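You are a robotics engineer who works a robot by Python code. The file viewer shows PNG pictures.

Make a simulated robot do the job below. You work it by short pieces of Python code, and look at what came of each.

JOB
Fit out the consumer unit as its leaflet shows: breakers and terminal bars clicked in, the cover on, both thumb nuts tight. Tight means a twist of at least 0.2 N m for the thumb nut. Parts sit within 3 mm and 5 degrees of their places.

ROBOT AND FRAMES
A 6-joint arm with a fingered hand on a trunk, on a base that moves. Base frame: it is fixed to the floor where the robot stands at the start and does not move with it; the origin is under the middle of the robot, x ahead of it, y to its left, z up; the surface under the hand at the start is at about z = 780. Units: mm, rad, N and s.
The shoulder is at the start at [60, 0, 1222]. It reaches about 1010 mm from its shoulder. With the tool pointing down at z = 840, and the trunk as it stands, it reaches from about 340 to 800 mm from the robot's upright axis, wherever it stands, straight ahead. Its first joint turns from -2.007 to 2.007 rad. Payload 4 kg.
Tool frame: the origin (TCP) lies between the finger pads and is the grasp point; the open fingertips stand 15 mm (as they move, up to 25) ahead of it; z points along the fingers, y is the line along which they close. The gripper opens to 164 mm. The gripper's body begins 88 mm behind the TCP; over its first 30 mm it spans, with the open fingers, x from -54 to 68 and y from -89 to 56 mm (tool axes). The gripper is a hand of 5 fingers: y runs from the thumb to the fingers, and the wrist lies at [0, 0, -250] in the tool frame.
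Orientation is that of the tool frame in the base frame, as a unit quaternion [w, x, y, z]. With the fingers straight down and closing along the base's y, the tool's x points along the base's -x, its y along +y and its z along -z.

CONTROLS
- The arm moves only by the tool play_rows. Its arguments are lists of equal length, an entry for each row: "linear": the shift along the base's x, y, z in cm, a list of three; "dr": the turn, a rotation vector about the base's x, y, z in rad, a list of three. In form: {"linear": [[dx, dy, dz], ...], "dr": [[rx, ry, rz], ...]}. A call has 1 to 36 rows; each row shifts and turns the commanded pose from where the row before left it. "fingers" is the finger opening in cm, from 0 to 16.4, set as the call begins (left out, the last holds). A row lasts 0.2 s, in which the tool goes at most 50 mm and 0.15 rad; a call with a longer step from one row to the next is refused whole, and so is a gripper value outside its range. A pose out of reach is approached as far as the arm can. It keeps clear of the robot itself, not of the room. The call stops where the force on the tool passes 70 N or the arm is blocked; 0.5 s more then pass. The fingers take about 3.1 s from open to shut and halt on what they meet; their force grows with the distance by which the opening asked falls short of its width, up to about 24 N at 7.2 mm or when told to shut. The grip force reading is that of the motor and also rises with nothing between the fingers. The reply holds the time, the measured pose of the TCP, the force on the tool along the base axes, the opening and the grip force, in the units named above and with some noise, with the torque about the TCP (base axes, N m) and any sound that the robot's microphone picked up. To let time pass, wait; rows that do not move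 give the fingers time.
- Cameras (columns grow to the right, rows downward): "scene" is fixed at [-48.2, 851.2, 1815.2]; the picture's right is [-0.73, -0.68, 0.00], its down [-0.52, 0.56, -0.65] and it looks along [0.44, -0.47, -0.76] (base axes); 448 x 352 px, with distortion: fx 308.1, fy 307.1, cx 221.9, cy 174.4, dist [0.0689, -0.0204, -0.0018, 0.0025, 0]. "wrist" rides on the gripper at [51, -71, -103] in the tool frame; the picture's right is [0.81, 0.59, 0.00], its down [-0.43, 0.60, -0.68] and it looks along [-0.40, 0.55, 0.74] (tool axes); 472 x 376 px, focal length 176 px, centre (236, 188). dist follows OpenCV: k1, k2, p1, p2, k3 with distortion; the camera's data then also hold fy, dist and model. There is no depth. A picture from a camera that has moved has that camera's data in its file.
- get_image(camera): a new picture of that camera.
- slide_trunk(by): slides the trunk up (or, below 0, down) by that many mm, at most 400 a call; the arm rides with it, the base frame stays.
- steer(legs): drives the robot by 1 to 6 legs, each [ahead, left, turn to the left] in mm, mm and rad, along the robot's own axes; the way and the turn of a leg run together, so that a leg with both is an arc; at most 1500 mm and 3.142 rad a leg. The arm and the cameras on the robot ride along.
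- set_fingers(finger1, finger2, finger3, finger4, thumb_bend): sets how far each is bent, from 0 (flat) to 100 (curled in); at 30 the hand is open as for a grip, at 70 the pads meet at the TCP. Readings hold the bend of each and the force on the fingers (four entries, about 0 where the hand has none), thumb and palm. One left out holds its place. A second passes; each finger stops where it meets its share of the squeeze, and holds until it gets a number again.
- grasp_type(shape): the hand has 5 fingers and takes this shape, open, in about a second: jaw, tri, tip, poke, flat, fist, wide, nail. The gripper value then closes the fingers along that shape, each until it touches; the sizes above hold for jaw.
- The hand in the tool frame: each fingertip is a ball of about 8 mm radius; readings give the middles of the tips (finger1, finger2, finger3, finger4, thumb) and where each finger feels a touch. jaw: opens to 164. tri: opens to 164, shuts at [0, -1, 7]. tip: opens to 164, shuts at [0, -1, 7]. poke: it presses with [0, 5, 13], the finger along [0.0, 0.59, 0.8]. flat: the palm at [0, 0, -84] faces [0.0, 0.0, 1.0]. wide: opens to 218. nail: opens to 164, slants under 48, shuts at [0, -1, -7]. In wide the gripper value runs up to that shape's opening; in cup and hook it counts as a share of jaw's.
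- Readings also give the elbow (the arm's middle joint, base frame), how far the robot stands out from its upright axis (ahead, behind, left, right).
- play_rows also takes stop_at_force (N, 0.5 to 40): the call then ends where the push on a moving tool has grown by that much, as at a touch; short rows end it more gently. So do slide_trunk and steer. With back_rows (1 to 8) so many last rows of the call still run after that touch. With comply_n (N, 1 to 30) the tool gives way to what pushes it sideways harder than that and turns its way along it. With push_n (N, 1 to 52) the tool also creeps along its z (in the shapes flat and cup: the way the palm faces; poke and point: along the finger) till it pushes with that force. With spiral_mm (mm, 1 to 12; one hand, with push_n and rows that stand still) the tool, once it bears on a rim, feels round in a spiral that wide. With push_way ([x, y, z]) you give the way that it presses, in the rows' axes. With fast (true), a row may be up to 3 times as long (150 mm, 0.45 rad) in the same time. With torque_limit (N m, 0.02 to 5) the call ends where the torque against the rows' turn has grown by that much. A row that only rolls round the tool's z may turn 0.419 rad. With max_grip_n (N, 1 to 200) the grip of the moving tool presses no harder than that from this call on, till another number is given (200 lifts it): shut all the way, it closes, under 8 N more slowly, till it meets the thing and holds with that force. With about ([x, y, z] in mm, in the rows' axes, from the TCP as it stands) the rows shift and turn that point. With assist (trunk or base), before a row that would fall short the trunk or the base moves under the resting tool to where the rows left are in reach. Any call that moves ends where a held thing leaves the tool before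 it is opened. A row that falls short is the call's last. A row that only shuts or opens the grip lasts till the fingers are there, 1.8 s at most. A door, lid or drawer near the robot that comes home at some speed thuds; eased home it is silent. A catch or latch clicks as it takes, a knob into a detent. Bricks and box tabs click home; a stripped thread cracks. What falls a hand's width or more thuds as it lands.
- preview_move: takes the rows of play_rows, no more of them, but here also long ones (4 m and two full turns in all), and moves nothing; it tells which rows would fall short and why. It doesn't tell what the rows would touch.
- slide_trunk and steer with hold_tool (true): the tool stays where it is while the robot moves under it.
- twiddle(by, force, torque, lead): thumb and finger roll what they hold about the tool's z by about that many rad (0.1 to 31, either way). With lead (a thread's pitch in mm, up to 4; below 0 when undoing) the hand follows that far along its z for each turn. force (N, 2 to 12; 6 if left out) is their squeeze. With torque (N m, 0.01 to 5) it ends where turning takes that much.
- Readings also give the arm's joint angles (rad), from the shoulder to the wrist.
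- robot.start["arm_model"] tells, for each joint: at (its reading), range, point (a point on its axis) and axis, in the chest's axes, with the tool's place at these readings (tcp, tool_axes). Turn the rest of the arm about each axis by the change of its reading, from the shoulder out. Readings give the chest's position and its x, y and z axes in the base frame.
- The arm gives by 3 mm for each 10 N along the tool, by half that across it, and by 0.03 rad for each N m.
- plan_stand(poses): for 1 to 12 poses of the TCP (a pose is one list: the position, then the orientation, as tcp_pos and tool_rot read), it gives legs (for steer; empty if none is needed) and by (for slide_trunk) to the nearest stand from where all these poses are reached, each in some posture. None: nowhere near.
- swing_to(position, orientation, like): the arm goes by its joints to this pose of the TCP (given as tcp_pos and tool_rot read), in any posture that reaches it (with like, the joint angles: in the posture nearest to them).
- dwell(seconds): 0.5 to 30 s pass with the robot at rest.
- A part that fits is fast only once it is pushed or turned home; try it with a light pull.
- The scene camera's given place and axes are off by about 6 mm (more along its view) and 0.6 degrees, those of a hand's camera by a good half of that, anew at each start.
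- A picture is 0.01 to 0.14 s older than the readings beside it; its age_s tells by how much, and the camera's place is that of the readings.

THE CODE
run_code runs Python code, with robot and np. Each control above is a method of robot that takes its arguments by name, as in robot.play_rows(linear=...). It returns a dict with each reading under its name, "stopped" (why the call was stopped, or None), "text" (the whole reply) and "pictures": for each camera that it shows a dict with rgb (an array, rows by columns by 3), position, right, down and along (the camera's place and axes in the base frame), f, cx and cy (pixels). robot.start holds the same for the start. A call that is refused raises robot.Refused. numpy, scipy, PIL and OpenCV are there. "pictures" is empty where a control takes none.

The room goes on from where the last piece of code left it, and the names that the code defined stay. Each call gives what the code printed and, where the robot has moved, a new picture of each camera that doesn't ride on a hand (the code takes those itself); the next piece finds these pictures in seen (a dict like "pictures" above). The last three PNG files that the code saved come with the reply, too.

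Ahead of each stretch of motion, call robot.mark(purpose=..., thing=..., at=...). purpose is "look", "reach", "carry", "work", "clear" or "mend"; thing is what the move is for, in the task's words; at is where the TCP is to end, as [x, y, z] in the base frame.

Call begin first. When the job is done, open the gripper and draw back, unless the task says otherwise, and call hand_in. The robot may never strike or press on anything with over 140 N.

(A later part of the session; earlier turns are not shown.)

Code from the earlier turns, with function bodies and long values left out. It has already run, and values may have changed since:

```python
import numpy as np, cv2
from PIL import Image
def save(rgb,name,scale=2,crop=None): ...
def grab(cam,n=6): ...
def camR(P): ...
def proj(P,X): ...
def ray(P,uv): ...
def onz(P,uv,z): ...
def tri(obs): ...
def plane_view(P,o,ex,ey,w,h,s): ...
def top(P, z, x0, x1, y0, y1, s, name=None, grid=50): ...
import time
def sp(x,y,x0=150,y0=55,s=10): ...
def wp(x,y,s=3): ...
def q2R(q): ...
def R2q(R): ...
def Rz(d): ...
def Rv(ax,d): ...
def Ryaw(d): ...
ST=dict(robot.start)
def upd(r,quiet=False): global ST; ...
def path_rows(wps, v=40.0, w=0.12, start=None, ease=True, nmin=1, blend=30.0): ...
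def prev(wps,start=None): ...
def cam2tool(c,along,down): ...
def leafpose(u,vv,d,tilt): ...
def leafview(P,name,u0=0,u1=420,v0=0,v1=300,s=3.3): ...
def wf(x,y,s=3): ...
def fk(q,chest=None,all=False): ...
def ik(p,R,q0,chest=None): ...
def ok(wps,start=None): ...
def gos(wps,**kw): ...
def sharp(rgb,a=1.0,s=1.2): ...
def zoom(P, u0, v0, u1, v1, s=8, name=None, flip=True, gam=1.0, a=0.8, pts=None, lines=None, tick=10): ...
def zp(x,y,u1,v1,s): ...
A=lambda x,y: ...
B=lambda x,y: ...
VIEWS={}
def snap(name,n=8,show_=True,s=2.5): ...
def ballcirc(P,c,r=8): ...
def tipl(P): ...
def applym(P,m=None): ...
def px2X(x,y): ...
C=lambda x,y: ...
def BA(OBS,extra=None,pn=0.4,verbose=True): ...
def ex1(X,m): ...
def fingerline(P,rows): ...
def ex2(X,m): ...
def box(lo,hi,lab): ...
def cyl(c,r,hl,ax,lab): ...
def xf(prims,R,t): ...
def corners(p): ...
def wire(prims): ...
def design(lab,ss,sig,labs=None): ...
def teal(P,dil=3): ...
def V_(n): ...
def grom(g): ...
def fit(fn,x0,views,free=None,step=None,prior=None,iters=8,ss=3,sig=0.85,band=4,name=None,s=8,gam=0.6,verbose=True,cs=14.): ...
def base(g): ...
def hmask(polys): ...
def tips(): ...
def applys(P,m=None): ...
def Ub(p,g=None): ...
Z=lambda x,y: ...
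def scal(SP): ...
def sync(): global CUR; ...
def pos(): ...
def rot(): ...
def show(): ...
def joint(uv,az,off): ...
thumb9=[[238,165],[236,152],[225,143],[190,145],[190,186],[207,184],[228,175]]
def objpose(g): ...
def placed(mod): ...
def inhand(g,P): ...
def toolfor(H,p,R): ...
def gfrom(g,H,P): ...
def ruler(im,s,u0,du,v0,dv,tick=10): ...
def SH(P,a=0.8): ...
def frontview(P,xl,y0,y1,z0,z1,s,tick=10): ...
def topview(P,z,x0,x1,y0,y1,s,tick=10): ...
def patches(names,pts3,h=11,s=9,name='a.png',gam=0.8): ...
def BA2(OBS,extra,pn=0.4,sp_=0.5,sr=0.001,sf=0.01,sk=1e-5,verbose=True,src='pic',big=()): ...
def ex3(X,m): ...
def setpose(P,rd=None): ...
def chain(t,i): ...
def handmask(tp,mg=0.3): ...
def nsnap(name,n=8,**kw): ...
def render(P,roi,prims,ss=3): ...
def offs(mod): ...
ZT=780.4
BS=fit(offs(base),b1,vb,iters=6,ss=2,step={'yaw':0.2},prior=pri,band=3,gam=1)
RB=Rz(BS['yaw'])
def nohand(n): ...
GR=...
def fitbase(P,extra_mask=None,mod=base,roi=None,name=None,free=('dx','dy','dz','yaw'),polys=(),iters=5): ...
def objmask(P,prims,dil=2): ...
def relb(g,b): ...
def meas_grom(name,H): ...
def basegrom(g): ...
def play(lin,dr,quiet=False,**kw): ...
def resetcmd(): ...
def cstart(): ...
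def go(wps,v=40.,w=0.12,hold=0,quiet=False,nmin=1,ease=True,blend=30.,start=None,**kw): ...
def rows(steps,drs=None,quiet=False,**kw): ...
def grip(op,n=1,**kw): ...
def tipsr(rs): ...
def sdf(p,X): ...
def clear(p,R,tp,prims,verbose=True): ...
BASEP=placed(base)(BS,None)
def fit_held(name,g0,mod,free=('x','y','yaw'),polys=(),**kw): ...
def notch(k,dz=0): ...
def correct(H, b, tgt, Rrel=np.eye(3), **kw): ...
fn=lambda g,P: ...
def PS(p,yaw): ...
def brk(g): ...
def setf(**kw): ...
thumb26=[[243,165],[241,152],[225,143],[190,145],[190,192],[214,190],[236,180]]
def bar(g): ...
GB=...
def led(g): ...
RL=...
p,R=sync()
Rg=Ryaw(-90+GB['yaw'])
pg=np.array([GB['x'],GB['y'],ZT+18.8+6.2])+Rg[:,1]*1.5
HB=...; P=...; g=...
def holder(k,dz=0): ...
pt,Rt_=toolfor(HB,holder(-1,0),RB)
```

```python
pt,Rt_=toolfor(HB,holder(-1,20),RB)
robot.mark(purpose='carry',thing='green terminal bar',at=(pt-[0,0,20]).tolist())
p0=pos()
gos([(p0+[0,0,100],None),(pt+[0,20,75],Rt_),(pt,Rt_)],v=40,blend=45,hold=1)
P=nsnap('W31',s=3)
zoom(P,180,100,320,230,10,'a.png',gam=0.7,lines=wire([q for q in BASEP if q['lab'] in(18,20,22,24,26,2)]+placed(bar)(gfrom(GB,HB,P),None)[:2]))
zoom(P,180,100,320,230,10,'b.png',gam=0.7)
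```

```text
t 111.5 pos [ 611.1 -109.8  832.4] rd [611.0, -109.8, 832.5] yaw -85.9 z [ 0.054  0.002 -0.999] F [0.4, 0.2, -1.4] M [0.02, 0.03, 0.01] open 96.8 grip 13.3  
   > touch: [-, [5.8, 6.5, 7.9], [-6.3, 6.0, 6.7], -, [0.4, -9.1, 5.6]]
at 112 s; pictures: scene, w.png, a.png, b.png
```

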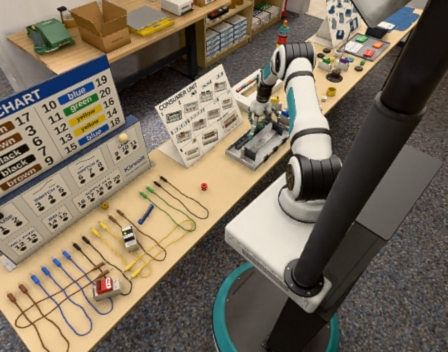

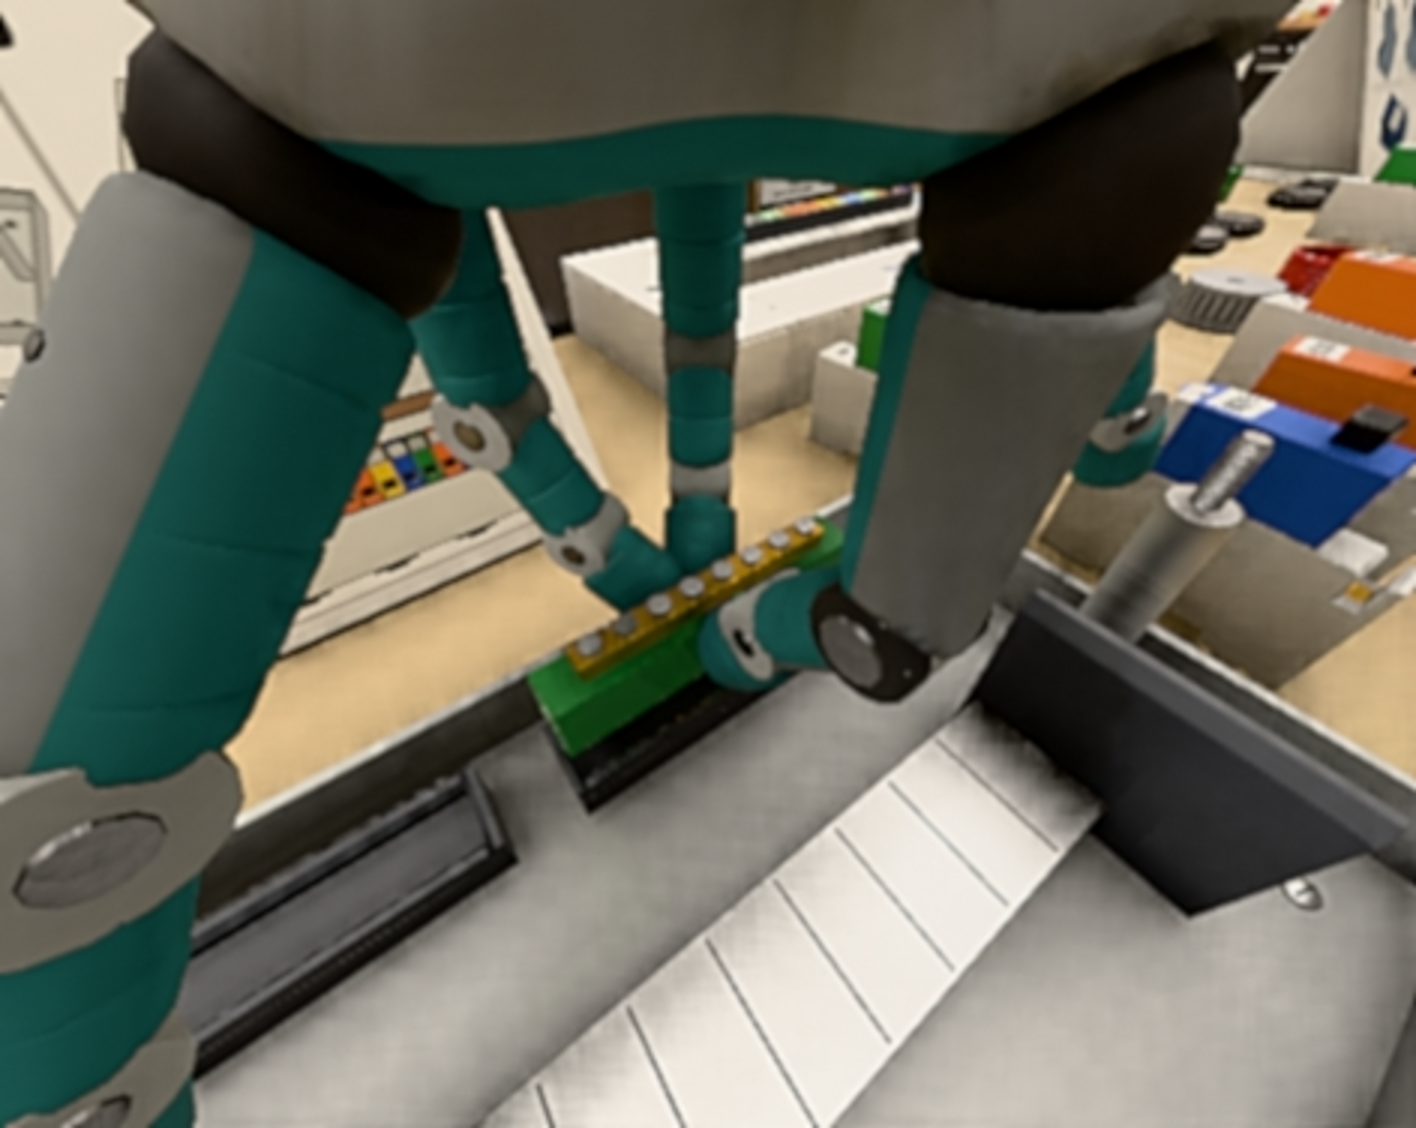

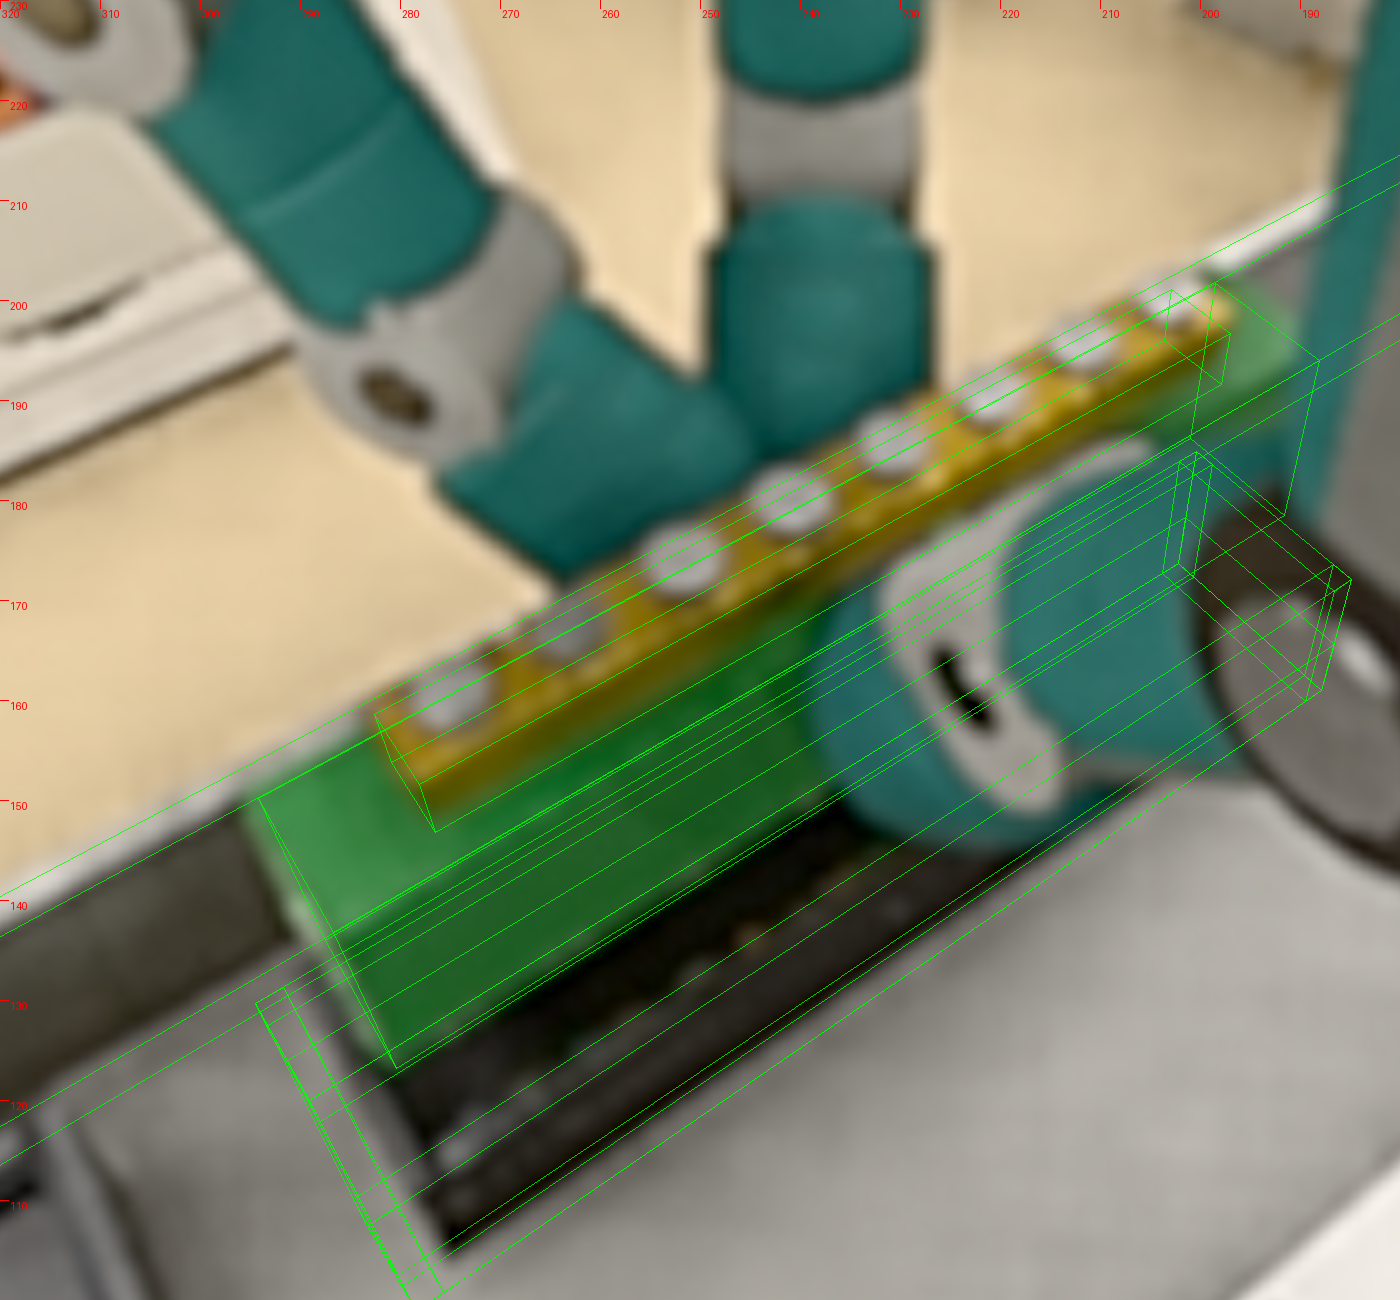

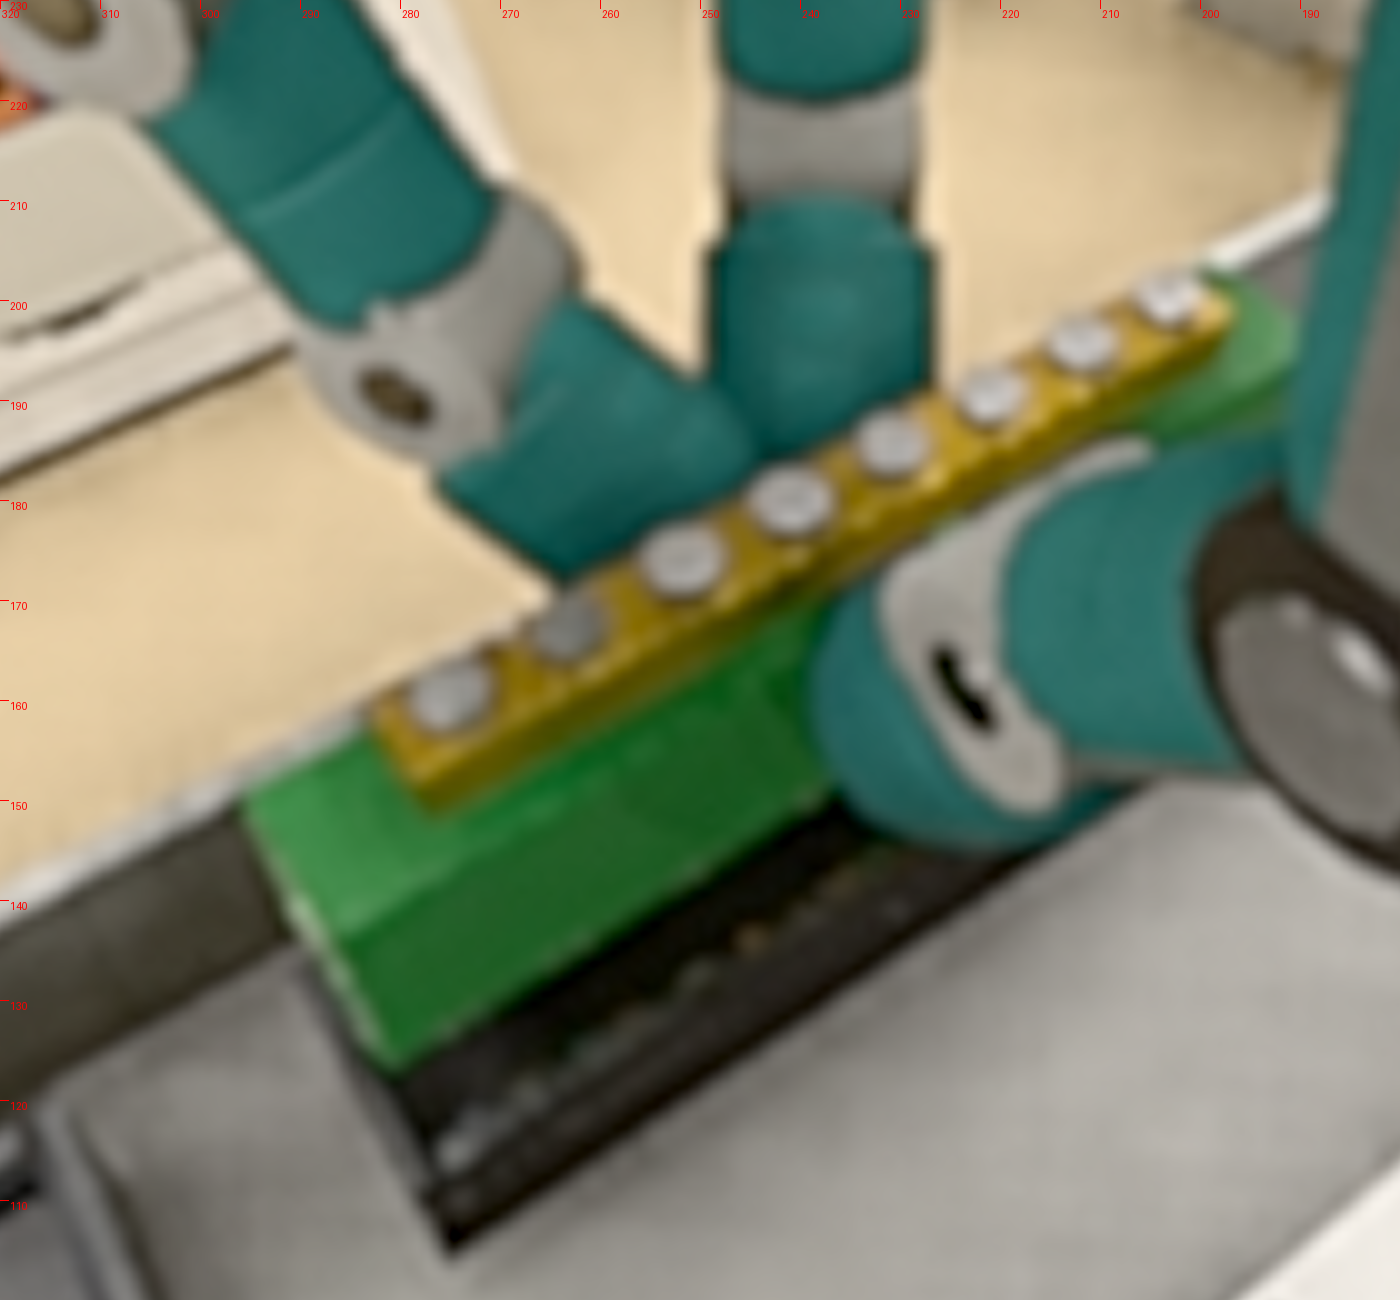

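```python
def base(g):
    D,W,t,H,zf=g['D']/2,g['W']/2,g['t'],g['H'],g['zf']
    P=[box([-D+0.01,-W+0.01,0],[D-0.01,W-0.01,zf],1),box([D-t,-W,0],[D,W,H],2),box([-D,W-t,0],[D,W,H],3),box([-D,-W,0],[D,-W+t,H],4),box([-D,-W,0],[-D+t,W,g['zn']],5)]
    if g.get('grom',0):
        P.append(box([-D,-W,0],[-D+t,W,H],6))
    else:
        e=[-W]
        for k in(-1,0,1): e+=[g['ny']+k*g['np']-g['nw']/2,g['ny']+k*g['np']+g['nw']/2]
        e+=[W]
        for i in range(4): P.append(box([-D,e[2*i],0],[-D+t,e[2*i+1],H],6))
    for s_,l in((1,7),(-1,8)):
        P.append(box([g['rx_']-g['pd']/2,g['ry_']+s_*g['py'],0],[g['rx_']+g['pd']/2,g['ry_']+s_*(g['py']+g['pt']),g['ph']],l))
        P.append(cyl([g['sx'],g['ry_']+s_*g['sy'],g['sh']/2],g['sr'],g['sh']/2,2,l+4))
        P.append(cyl([g['sx'],g['ry_']+s_*g['sy'],g['sh2']/2],g['sr2'],g['sh2']/2,2,l+6))
        c=g['ry_']+s_*g['hy'];hx=g['hx'];a,b,w=g['hd']/2,g['hl']/2,g['hw']
        P+=[box([hx-a+.01,c-b+.01,0],[hx+a-.01,c+b-.01,g['hf']],l+10),box([hx-a,c-b,0],[hx-a+w,c+b,g['hh']],l+12),box([hx+a-w,c-b,0],[hx+a,c+b,g['hh']],l+14),box([hx-a+w,c-b,0],[hx+a-w,c-b+w,g['hh']],l+16),box([hx-a+w,c+b-w,0],[hx+a-w,c+b,g['hh']],l+18)]
        for sx_ in(-1,1): P.append(cyl([sx_*g['qx'],s_*g['qy'],zf+0.5],3.6,0.5,2,28))
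        if g.get('grom',0):
            pass
    P.append(box([g['rx_']-g['rw']/2,g['ry_']-g['py'],g['rh']-1.5],[g['rx_']+g['rw']/2,g['ry_']+g['py'],g['rh']],9))
    for k in range(-5,6): P.append(box([g['rx_']-15,g['ry_']+k*g['mp']-0.25,g['rh']],[g['rx_']+15,g['ry_']+k*g['mp']+0.25,g['rh']+0.05],29))
    if g.get('grom',0):
        for k in(-1,0,1): P+=xf([dict(q,lab=30+q['lab']) for q in grom(GR)],np.eye(3),np.array([-83.1,k*74.8-0.3,4.2]))
    return P
BS.update(qx=62,qy=134,mp=18,sr=8,sr2=3,sh=70,sh2=88,hl=97,hd=19.5,hh=14,hf=6,hw=2.5,hy=56.5,pt=4.2,py=108.6,sx=2.5,sy=140.5,dxW31=1,dyW31=-0.7,dzW31=0,dxW26=1,dyW26=-1,dzW26=0,dxW17=0,dyW17=0,dzW17=0)
P=V_('W31')
VIEWS['W31']['hand']=handmask(VIEWS['W31']['tips'])|objmask(P,placed(bar)(gfrom(GB,HB,P),None)[:2],3)
zoom(P,0,0,472,260,3,'a.png',gam=0.8,lines=wire(offs(base)(BS,P)))
```

```text
at 112 s; pictures: a.png
```

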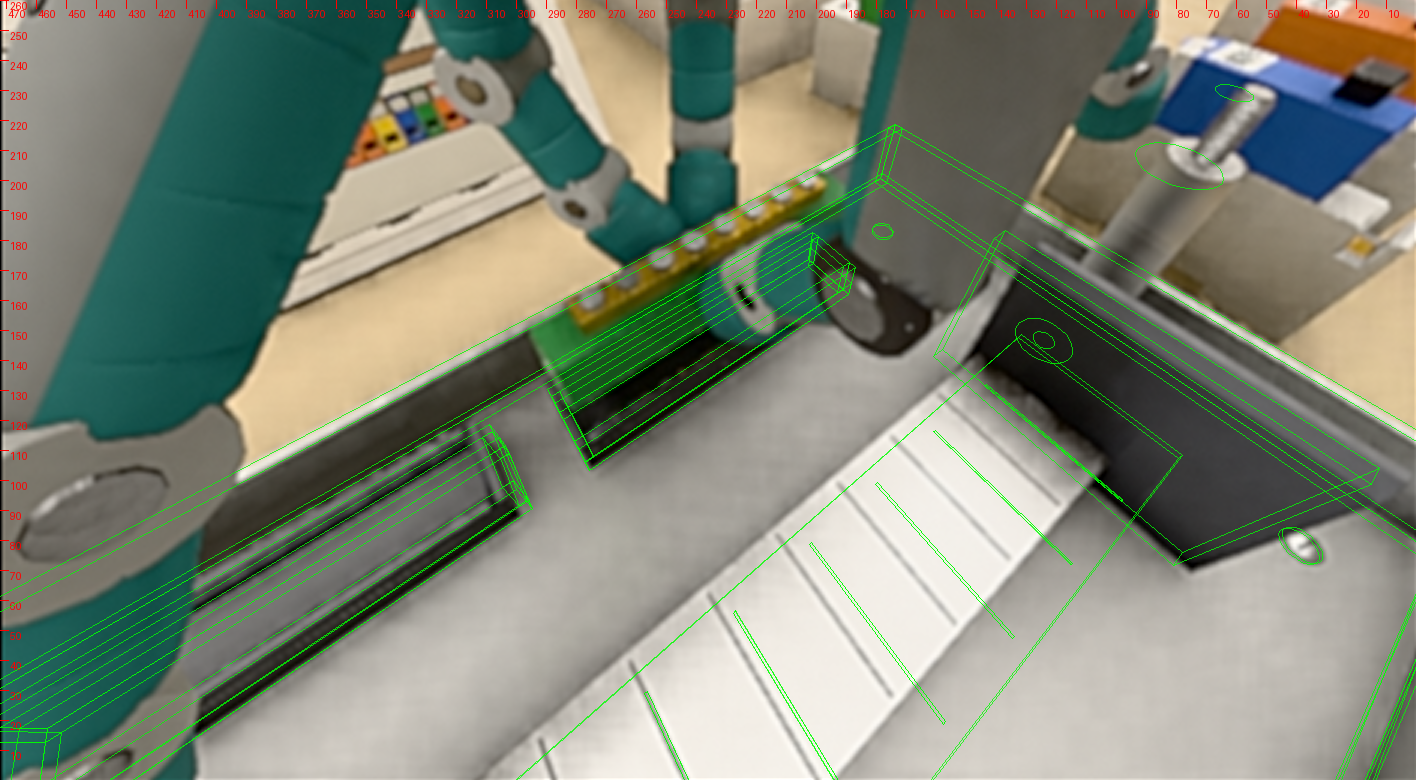

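```python
def shifted(n):
    P=V_(n);P['position']=P['position']-np.array([BS.get('dx'+n,0),BS.get('dy'+n,0),BS.get('dz'+n,0)]);return P
def loc(P,uv,z): return RB.T@(onz(P,uv,BS['z']+z)-Ub([0,0,0]))
for z in(10,15,20,25,30):
    print(z,'W31 front',loc(shifted('W31'),zp(960,625,472,260,3),z).round(1),'back',loc(shifted('W31'),zp(772,535,472,260,3),z).round(1),'W26 front',loc(shifted('W26'),zp(275,368,350,205,9),z).round(1),'back',loc(shifted('W26'),zp(172,187,350,205,9),z).round(1))
Image.fromarray(np.vstack([topview(shifted(n),18,-45,35,-130,130,4.5) for n in['W31','W26','W17','W4']])).save('a.png')
```

```text
10 W31 front [-25.5 -56.6  10. ] back [  9.2 -36.1  10. ] W26 front [-18.3 -17.7  10. ] back [ 16.4 -16.3  10. ]
15 W31 front [-25.1 -54.8  15. ] back [  8.4 -35.1  15. ] W26 front [-22.8 -18.   15. ] back [ 10.7 -16.7  15. ]
20 W31 front [-24.6 -53.1  20. ] back [  7.6 -34.1  20. ] W26 front [-27.3 -18.3  20. ] back [  5. -17.  20.]
25 W31 front [-24.1 -51.3  25. ] back [  6.8 -33.1  25. ] W26 front [-31.8 -18.5  25. ] back [ -0.7 -17.3  25. ]
30 W31 front [-23.6 -49.5  30. ] back [  6. -32.  30.] W26 front [-36.4 -18.8  30. ] back [ -6.4 -17.6  30. ]
at 112 s; pictures: a.png
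```

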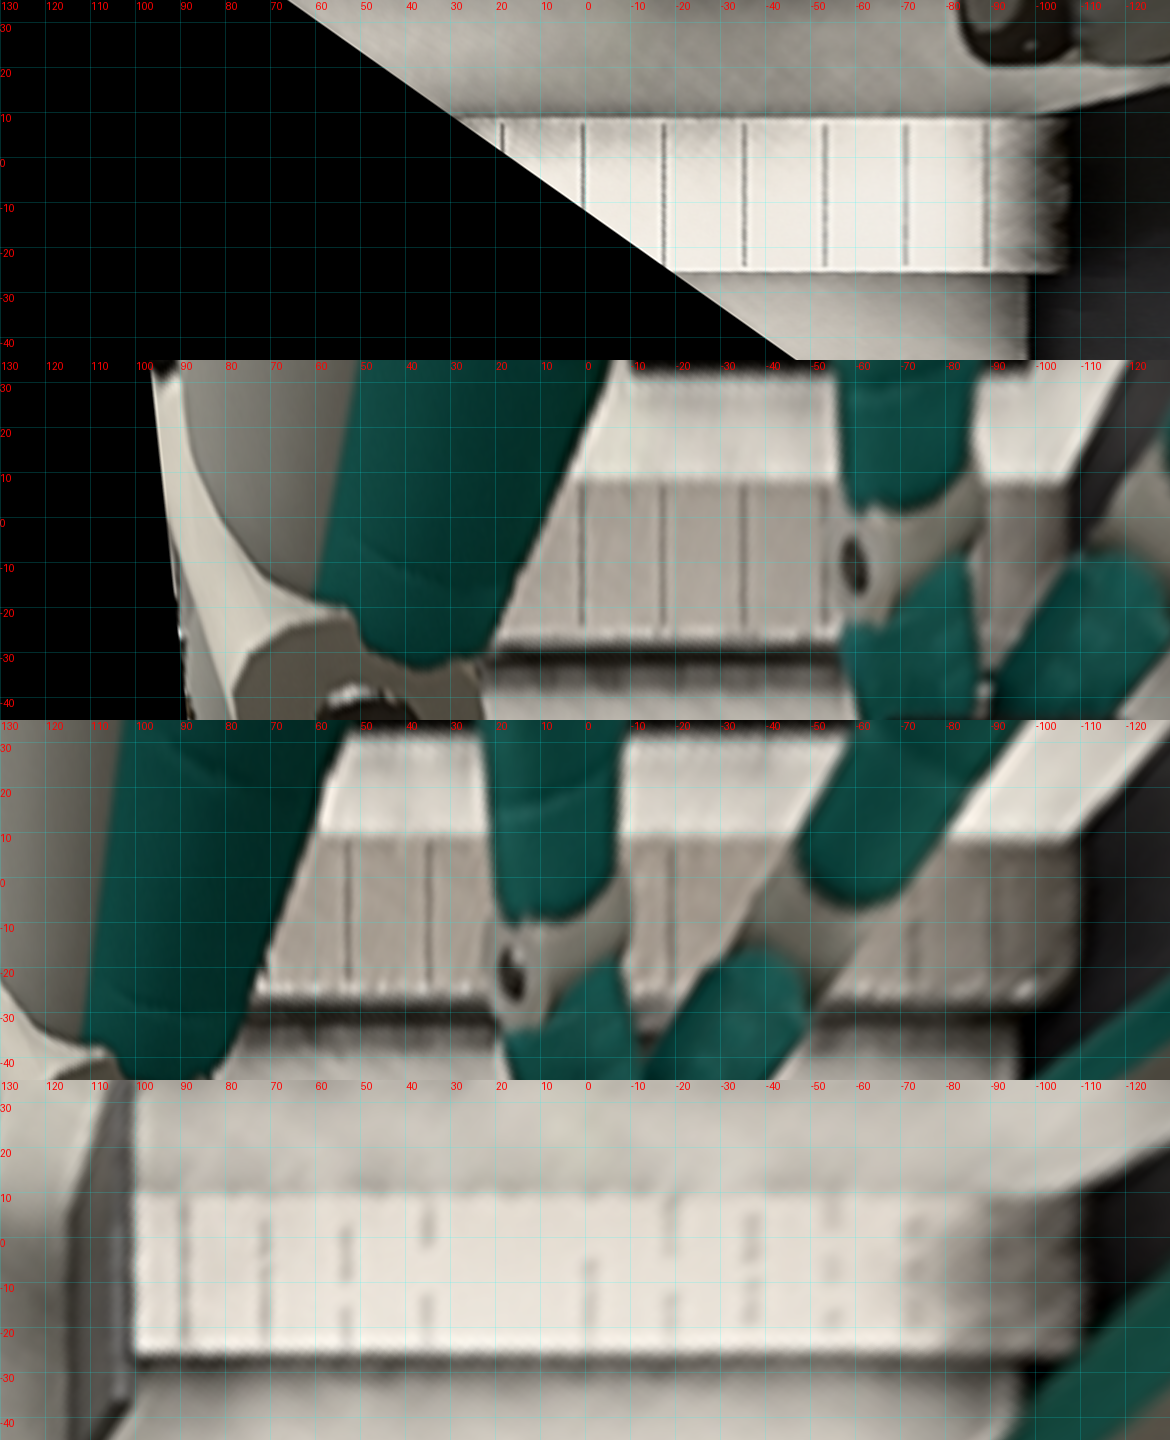

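```python
_base0=base
def base(g):
    P=_base0(g)
    for q in P:
        if q['lab'] in(7,8): q['c']=q['c']+np.array([g['px']-g['rx_'],0,0])
    return P
BS.update(px=-15,rx_=-8.4,rh=17.5,rw=35,ry_=0,dyW31=0,dyW26=-0.3,sx=0,sr=7.5,hy=56.8,hl=96,hh=13.5)
for n,H_ in[('W17',None),('W26',None)]:
    VIEWS[n]['hand']=handmask(VIEWS[n]['tips'])|hmask([[[205,185],[219,200],[268,176],[262,148],[251,143],[225,160]]])|hmask([thumb26])
VIEWS['W17']['hand']|=hmask([[[285,135],[285,95],[340,80],[360,120]]]);VIEWS['W26']['hand']|=hmask([[[280,130],[280,95],[340,60],[370,100]]])
VIEWS['W10']['hand']=handmask(VIEWS['W10']['tips'])|hmask([[[209,185],[219,197],[264,174],[260,150],[251,145],[225,160]]])
vn=['W0','W4','W10','W17','W26','W31']
free=['px','pd','ph','py','pt','rx_','rh','rw','mp','ry_','hx','hy','hd','hl','hw','hf','hh','sx','sy','sr','sh','sr2','sh2','qx','qy','zf']+[a+n for n in['W17','W26','W31'] for a in('dx','dy','dz')]
pri={k:0.7 for k in free if k[:2] in('dx','dy','dz')};pri.update(mp=(18,0.05),zf=0.5)
vb=[(V_('W0'),(166,46,308,196)),(V_('W4'),(140,50,322,242)),(V_('W10'),(170,80,345,285)),(V_('W17'),(170,100,350,285)),(V_('W26'),(190,70,400,265)),(V_('W31'),(0,0,410,236))]
t0=time.time()
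BS=fit(offs(base),BS,vb,free=free,iters=6,ss=2,prior=pri,band=3,gam=1)
print(time.time()-t0)
zoom(V_('W31'),0,0,472,260,3,'a.png',gam=0.8,lines=wire(offs(base)(BS,V_('W31'))))
zoom(V_('W31'),260,20,400,140,10,'b.png',gam=0.6,lines=wire(offs(base)(BS,V_('W31'))))
```

```text
px=-19.63(0.03) pd=59.92(0.05) ph=53.65(0.06) py=107.51(0.03) pt=5.79(0.05) rx_=-8.61(0.02) rh=16.31(0.02) rw=34.37(0.02) mp=18.11(0.02) ry_=0.36(0.02) hx=59.77(0.03) hy=58.03(0.05) hd=19.75(0.04) hl=98.26(0.09) hw=2.40(0.05) hf=9.38(0.19) hh=15.06(0.04) sx=0.08(0.03) sy=139.92(0.06) sr=8.50(0.04) sh=74.85(0.09) sr2=3.48(0.04) sh2=90.82(0.07) qx=61.62(0.12) qy=134.43(0.12) zf=2.63(0.03) dxW17=1.60(0.06) dyW17=-1.39(0.07) dzW17=-0.80(0.06) dxW26=1.27(0.05) dyW26=-0.74(0.05) dzW26=0.02(0.05) dxW31=1.25(0.02) dyW31=-0.46(0.03) dzW31=-0.20(0.02) rms 8.1
283.88962745666504
at 112 s; pictures: a.png, b.png
```

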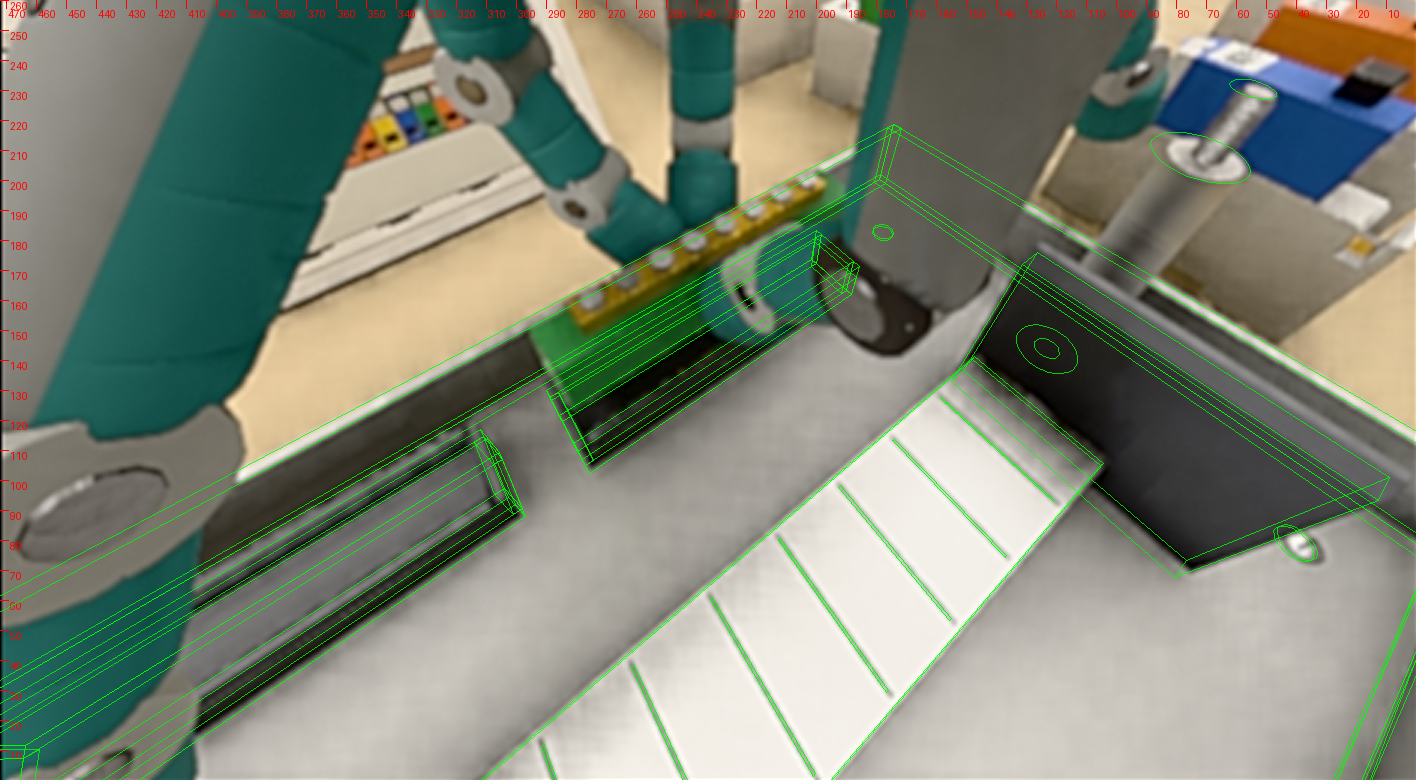

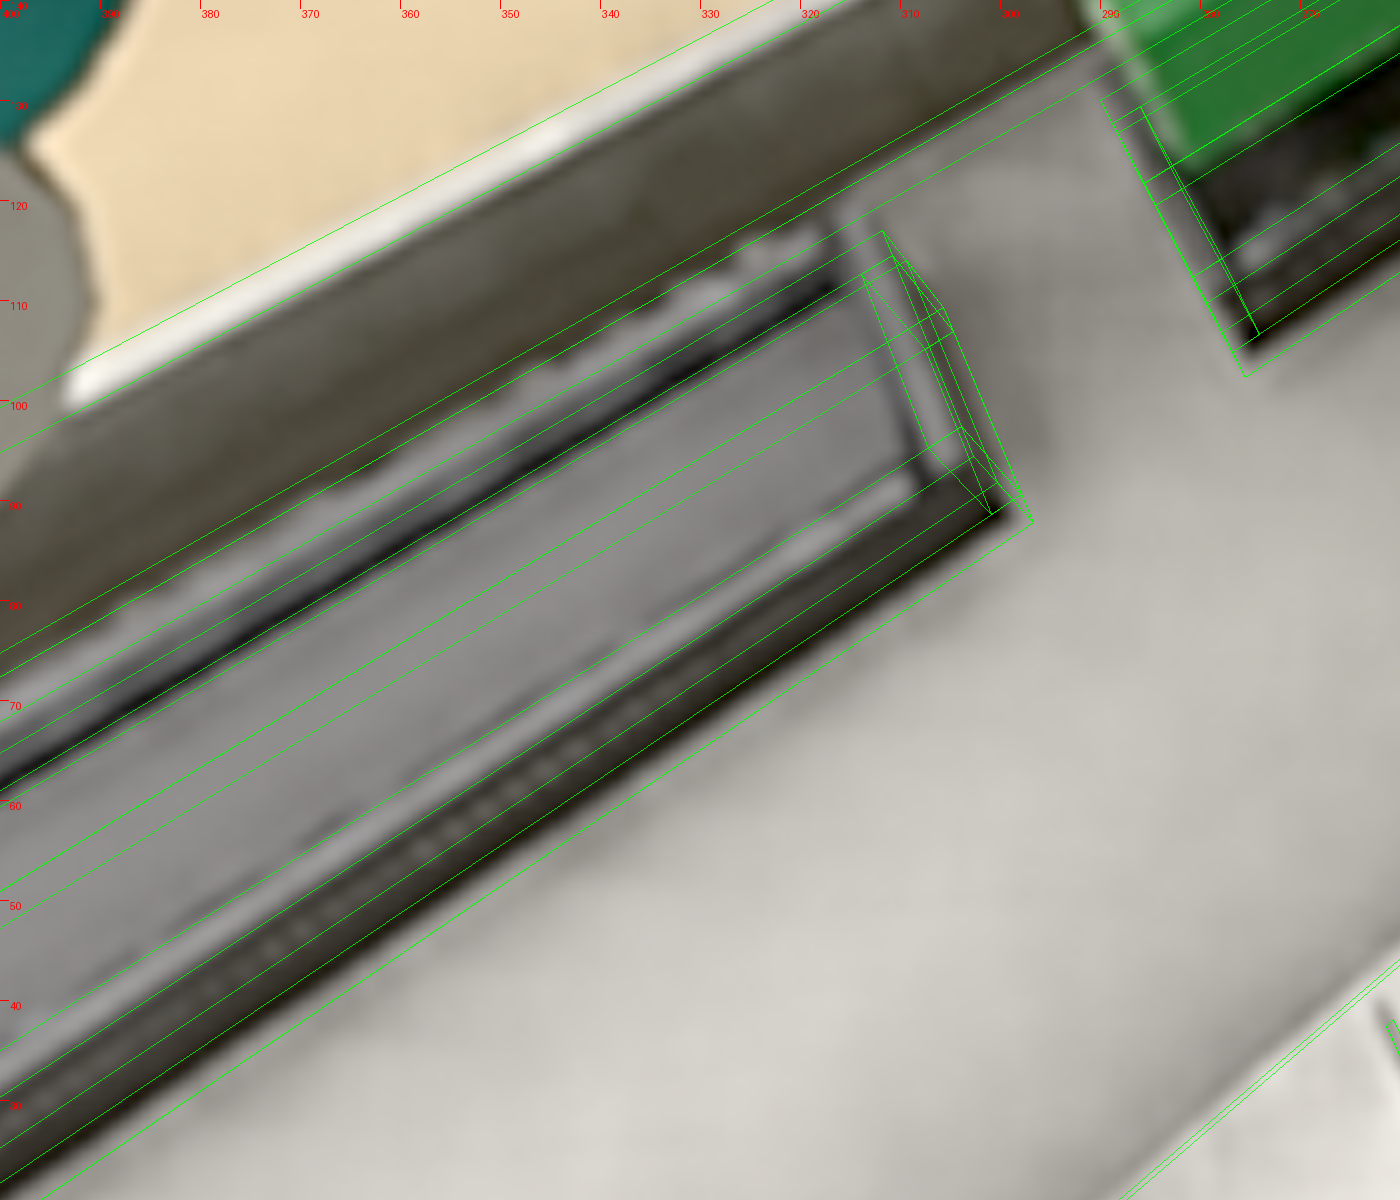

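```python
BASEP=placed(base)(BS,None)
def gam(im,g=0.6): return (255*(im/255.)**g).astype(np.uint8)
Image.fromarray(gam(np.vstack([topview(shifted(n),15,42,88,-115,115,6,tick=5) for n in['W31','W26','W4','W28']]))).save('a.png')
P=V_('W31');P=dict(P,hand=handmask(P['tips']))
g=fit(placed(bar),gfrom(GB,HB,P),[(P,)],free=['x','y','yaw','ry','rx'],cs=20,name='b.png',gam=1);HB=inhand(g,P)
b=dict(BS,x=BS['x']+BS['dxW31'],y=BS['y']+BS['dyW31'],z=BS['z']+BS['dzW31']);relb(g,b)
```

```text
x=609.22(0.18) y=-109.64(0.11) yaw=3.61(0.27) ry=0.16(0.42) rx=1.37(0.29) rms 7.9
in base frame [ 59.85 -55.43  26.44] rx ry yaw [1.37 0.16 0.13]
at 112 s; pictures: a.png, b.png
```

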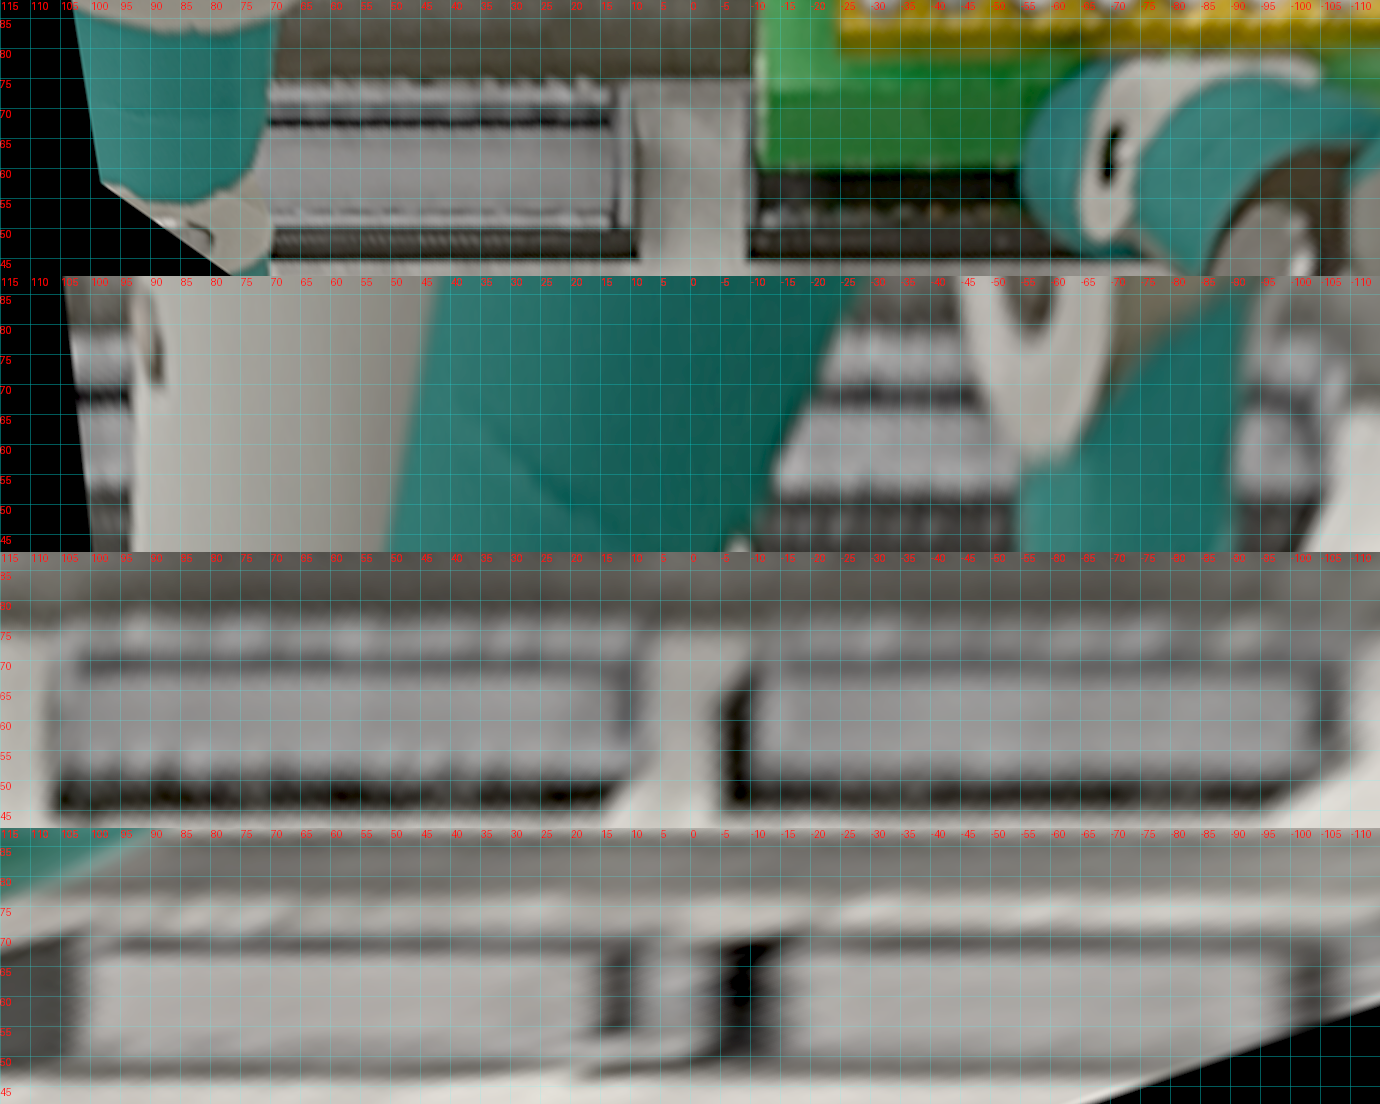

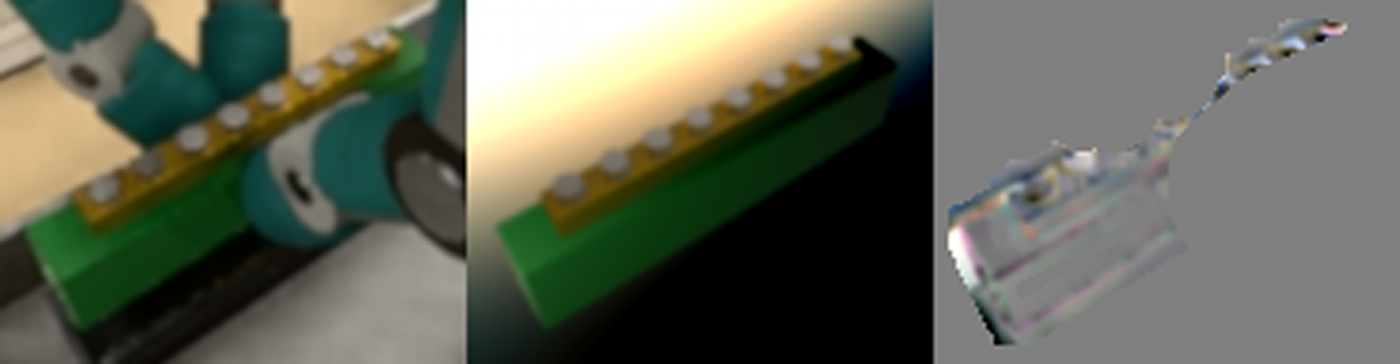

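```python
robot.mark(purpose='work',thing='green terminal bar',at=(pos()+[0,0,-18]).tolist())
correct(HB,b,[60.7,-57.7,20],Rrel=Rv([1,0,0],0.6))
p0=pos()
rows([[0,0,-1.5]]*10,stop_at_force=5)
print(pos()-p0);tips()
P=nsnap('W32',show_=False)
zoom(P,180,100,320,230,10,'b.png',gam=0.7)
```

```text
corr [ 0.89 -1.87 -6.44] [-0.76 -0.21 -0.13]
t 112.2 pos [ 610.4 -111.1  826. ] rd [609.8, -111.0, 826.1] yaw -86.1 z [ 0.054 -0.013 -0.998] F [-0.5, -1.3, 0.8] M [0.0, 0.01, 0.03] open 96.8 grip 13.4  
   > touch: [-, [5.9, 5.9, 7.1], [-6.0, 5.8, 6.6], -, [0.0, -9.0, 5.8]]
t 113.9 pos [ 611.5 -111.8  820.7] rd [611.9, -112.4, 820.4] yaw -86.1 z [ 0.053 -0.012 -0.999] F [-2.4, 0.2, -0.9] M [0.02, 0.05, 0.01] open 96.8 grip 14.4 STOP stopped in row 6: the force on the tool changed by as much as was asked; the commanded pose now lies on the row's line, as far along as the tool got
   > touch: [-, [5.6, 5.6, 5.7], [-5.8, 5.7, 5.7], -, [0.7, -9.6, 5.6]]
   > stopped in row 6: the force on the tool changed by as much as was asked; the commanded pose now lies on the row's line, as far along as the tool got
[ 1.1035777  -0.64647244 -5.23926125]
tips [[109.5, -35.6, -9.1], [7.7, 10.1, 7.6], [-6.9, 9.6, 7.0], [-111.0, -36.3, -11.1], [-0.6, -14.4, 5.1]] bend [10.0, 68.0, 68.0, 8.0, 67.0] ff [0.0, 7.2, 7.1, 0.0, 14.1, 0.1]
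at 114 s; pictures: scene, b.png
```

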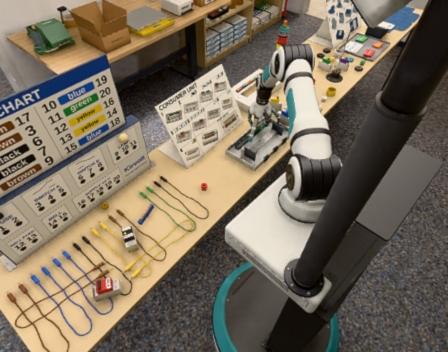

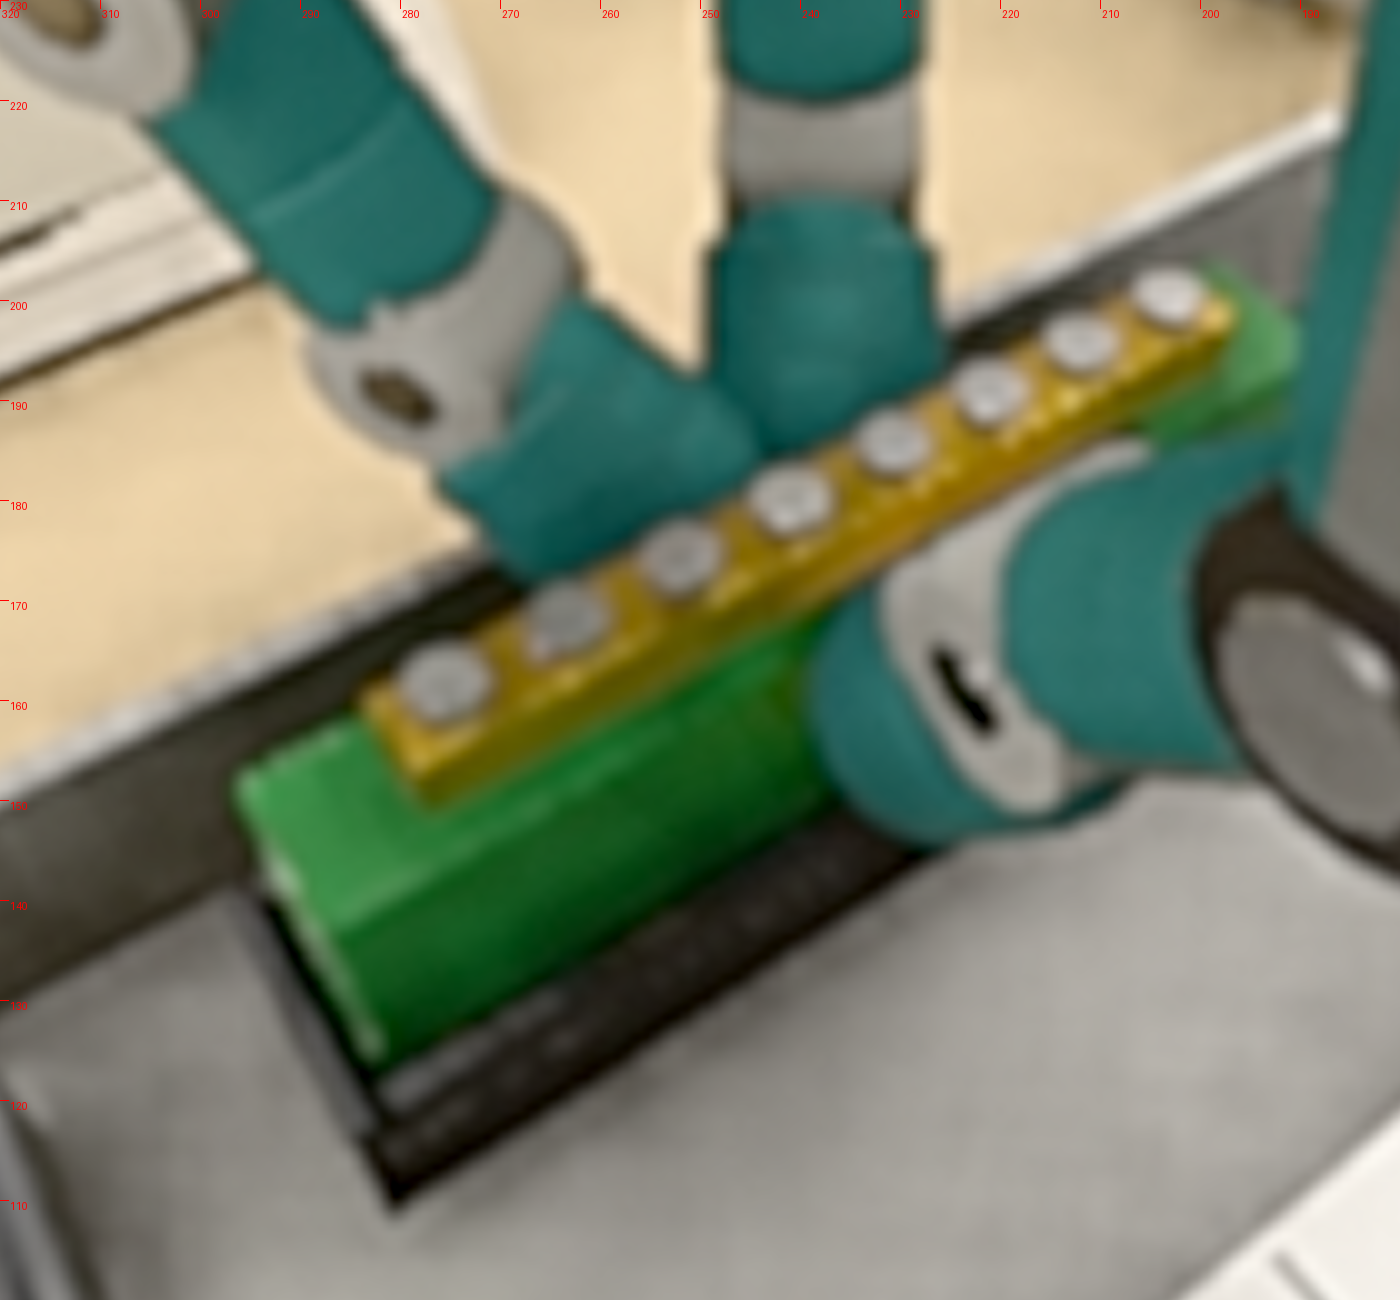

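```python
p0=pos()
rows([[-0.7,0,0]]+[[0,0,0]]*5,push_n=10,push_way=[0,0,-1])
print(pos()-p0);tips()
P=nsnap('W33',show_=False)
zoom(P,180,100,320,230,10,'b.png',gam=0.7)
```

```text
t 115.3 pos [ 611.  -111.9  817.4] rd [610.1, -111.4, 817.5] yaw -86.0 z [ 0.055 -0.017 -0.998] F [-3.9, 1.9, 10.6] M [-0.01, 0.07, -0.03] open 96.8 grip 16.9  
   > mean force: [-3.43, 0.98, 8.37]
   > touch: [-, [6.7, 6.6, 5.8], [-5.8, 5.7, 6.2], -, [-0.5, -8.6, 5.9]]
   > heard: snap
[-0.48414808 -0.14430083 -3.36124786]
tips [[109.5, -35.6, -9.1], [6.6, 10.4, 5.6], [-6.9, 9.6, 7.0], [-111.0, -36.3, -11.1], [-0.6, -14.4, 5.1]] bend [10.0, 68.0, 68.0, 8.0, 67.0] ff [0.0, 8.5, 8.0, 0.0, 17.6, 0.0]
at 115 s; pictures: scene, b.png
```

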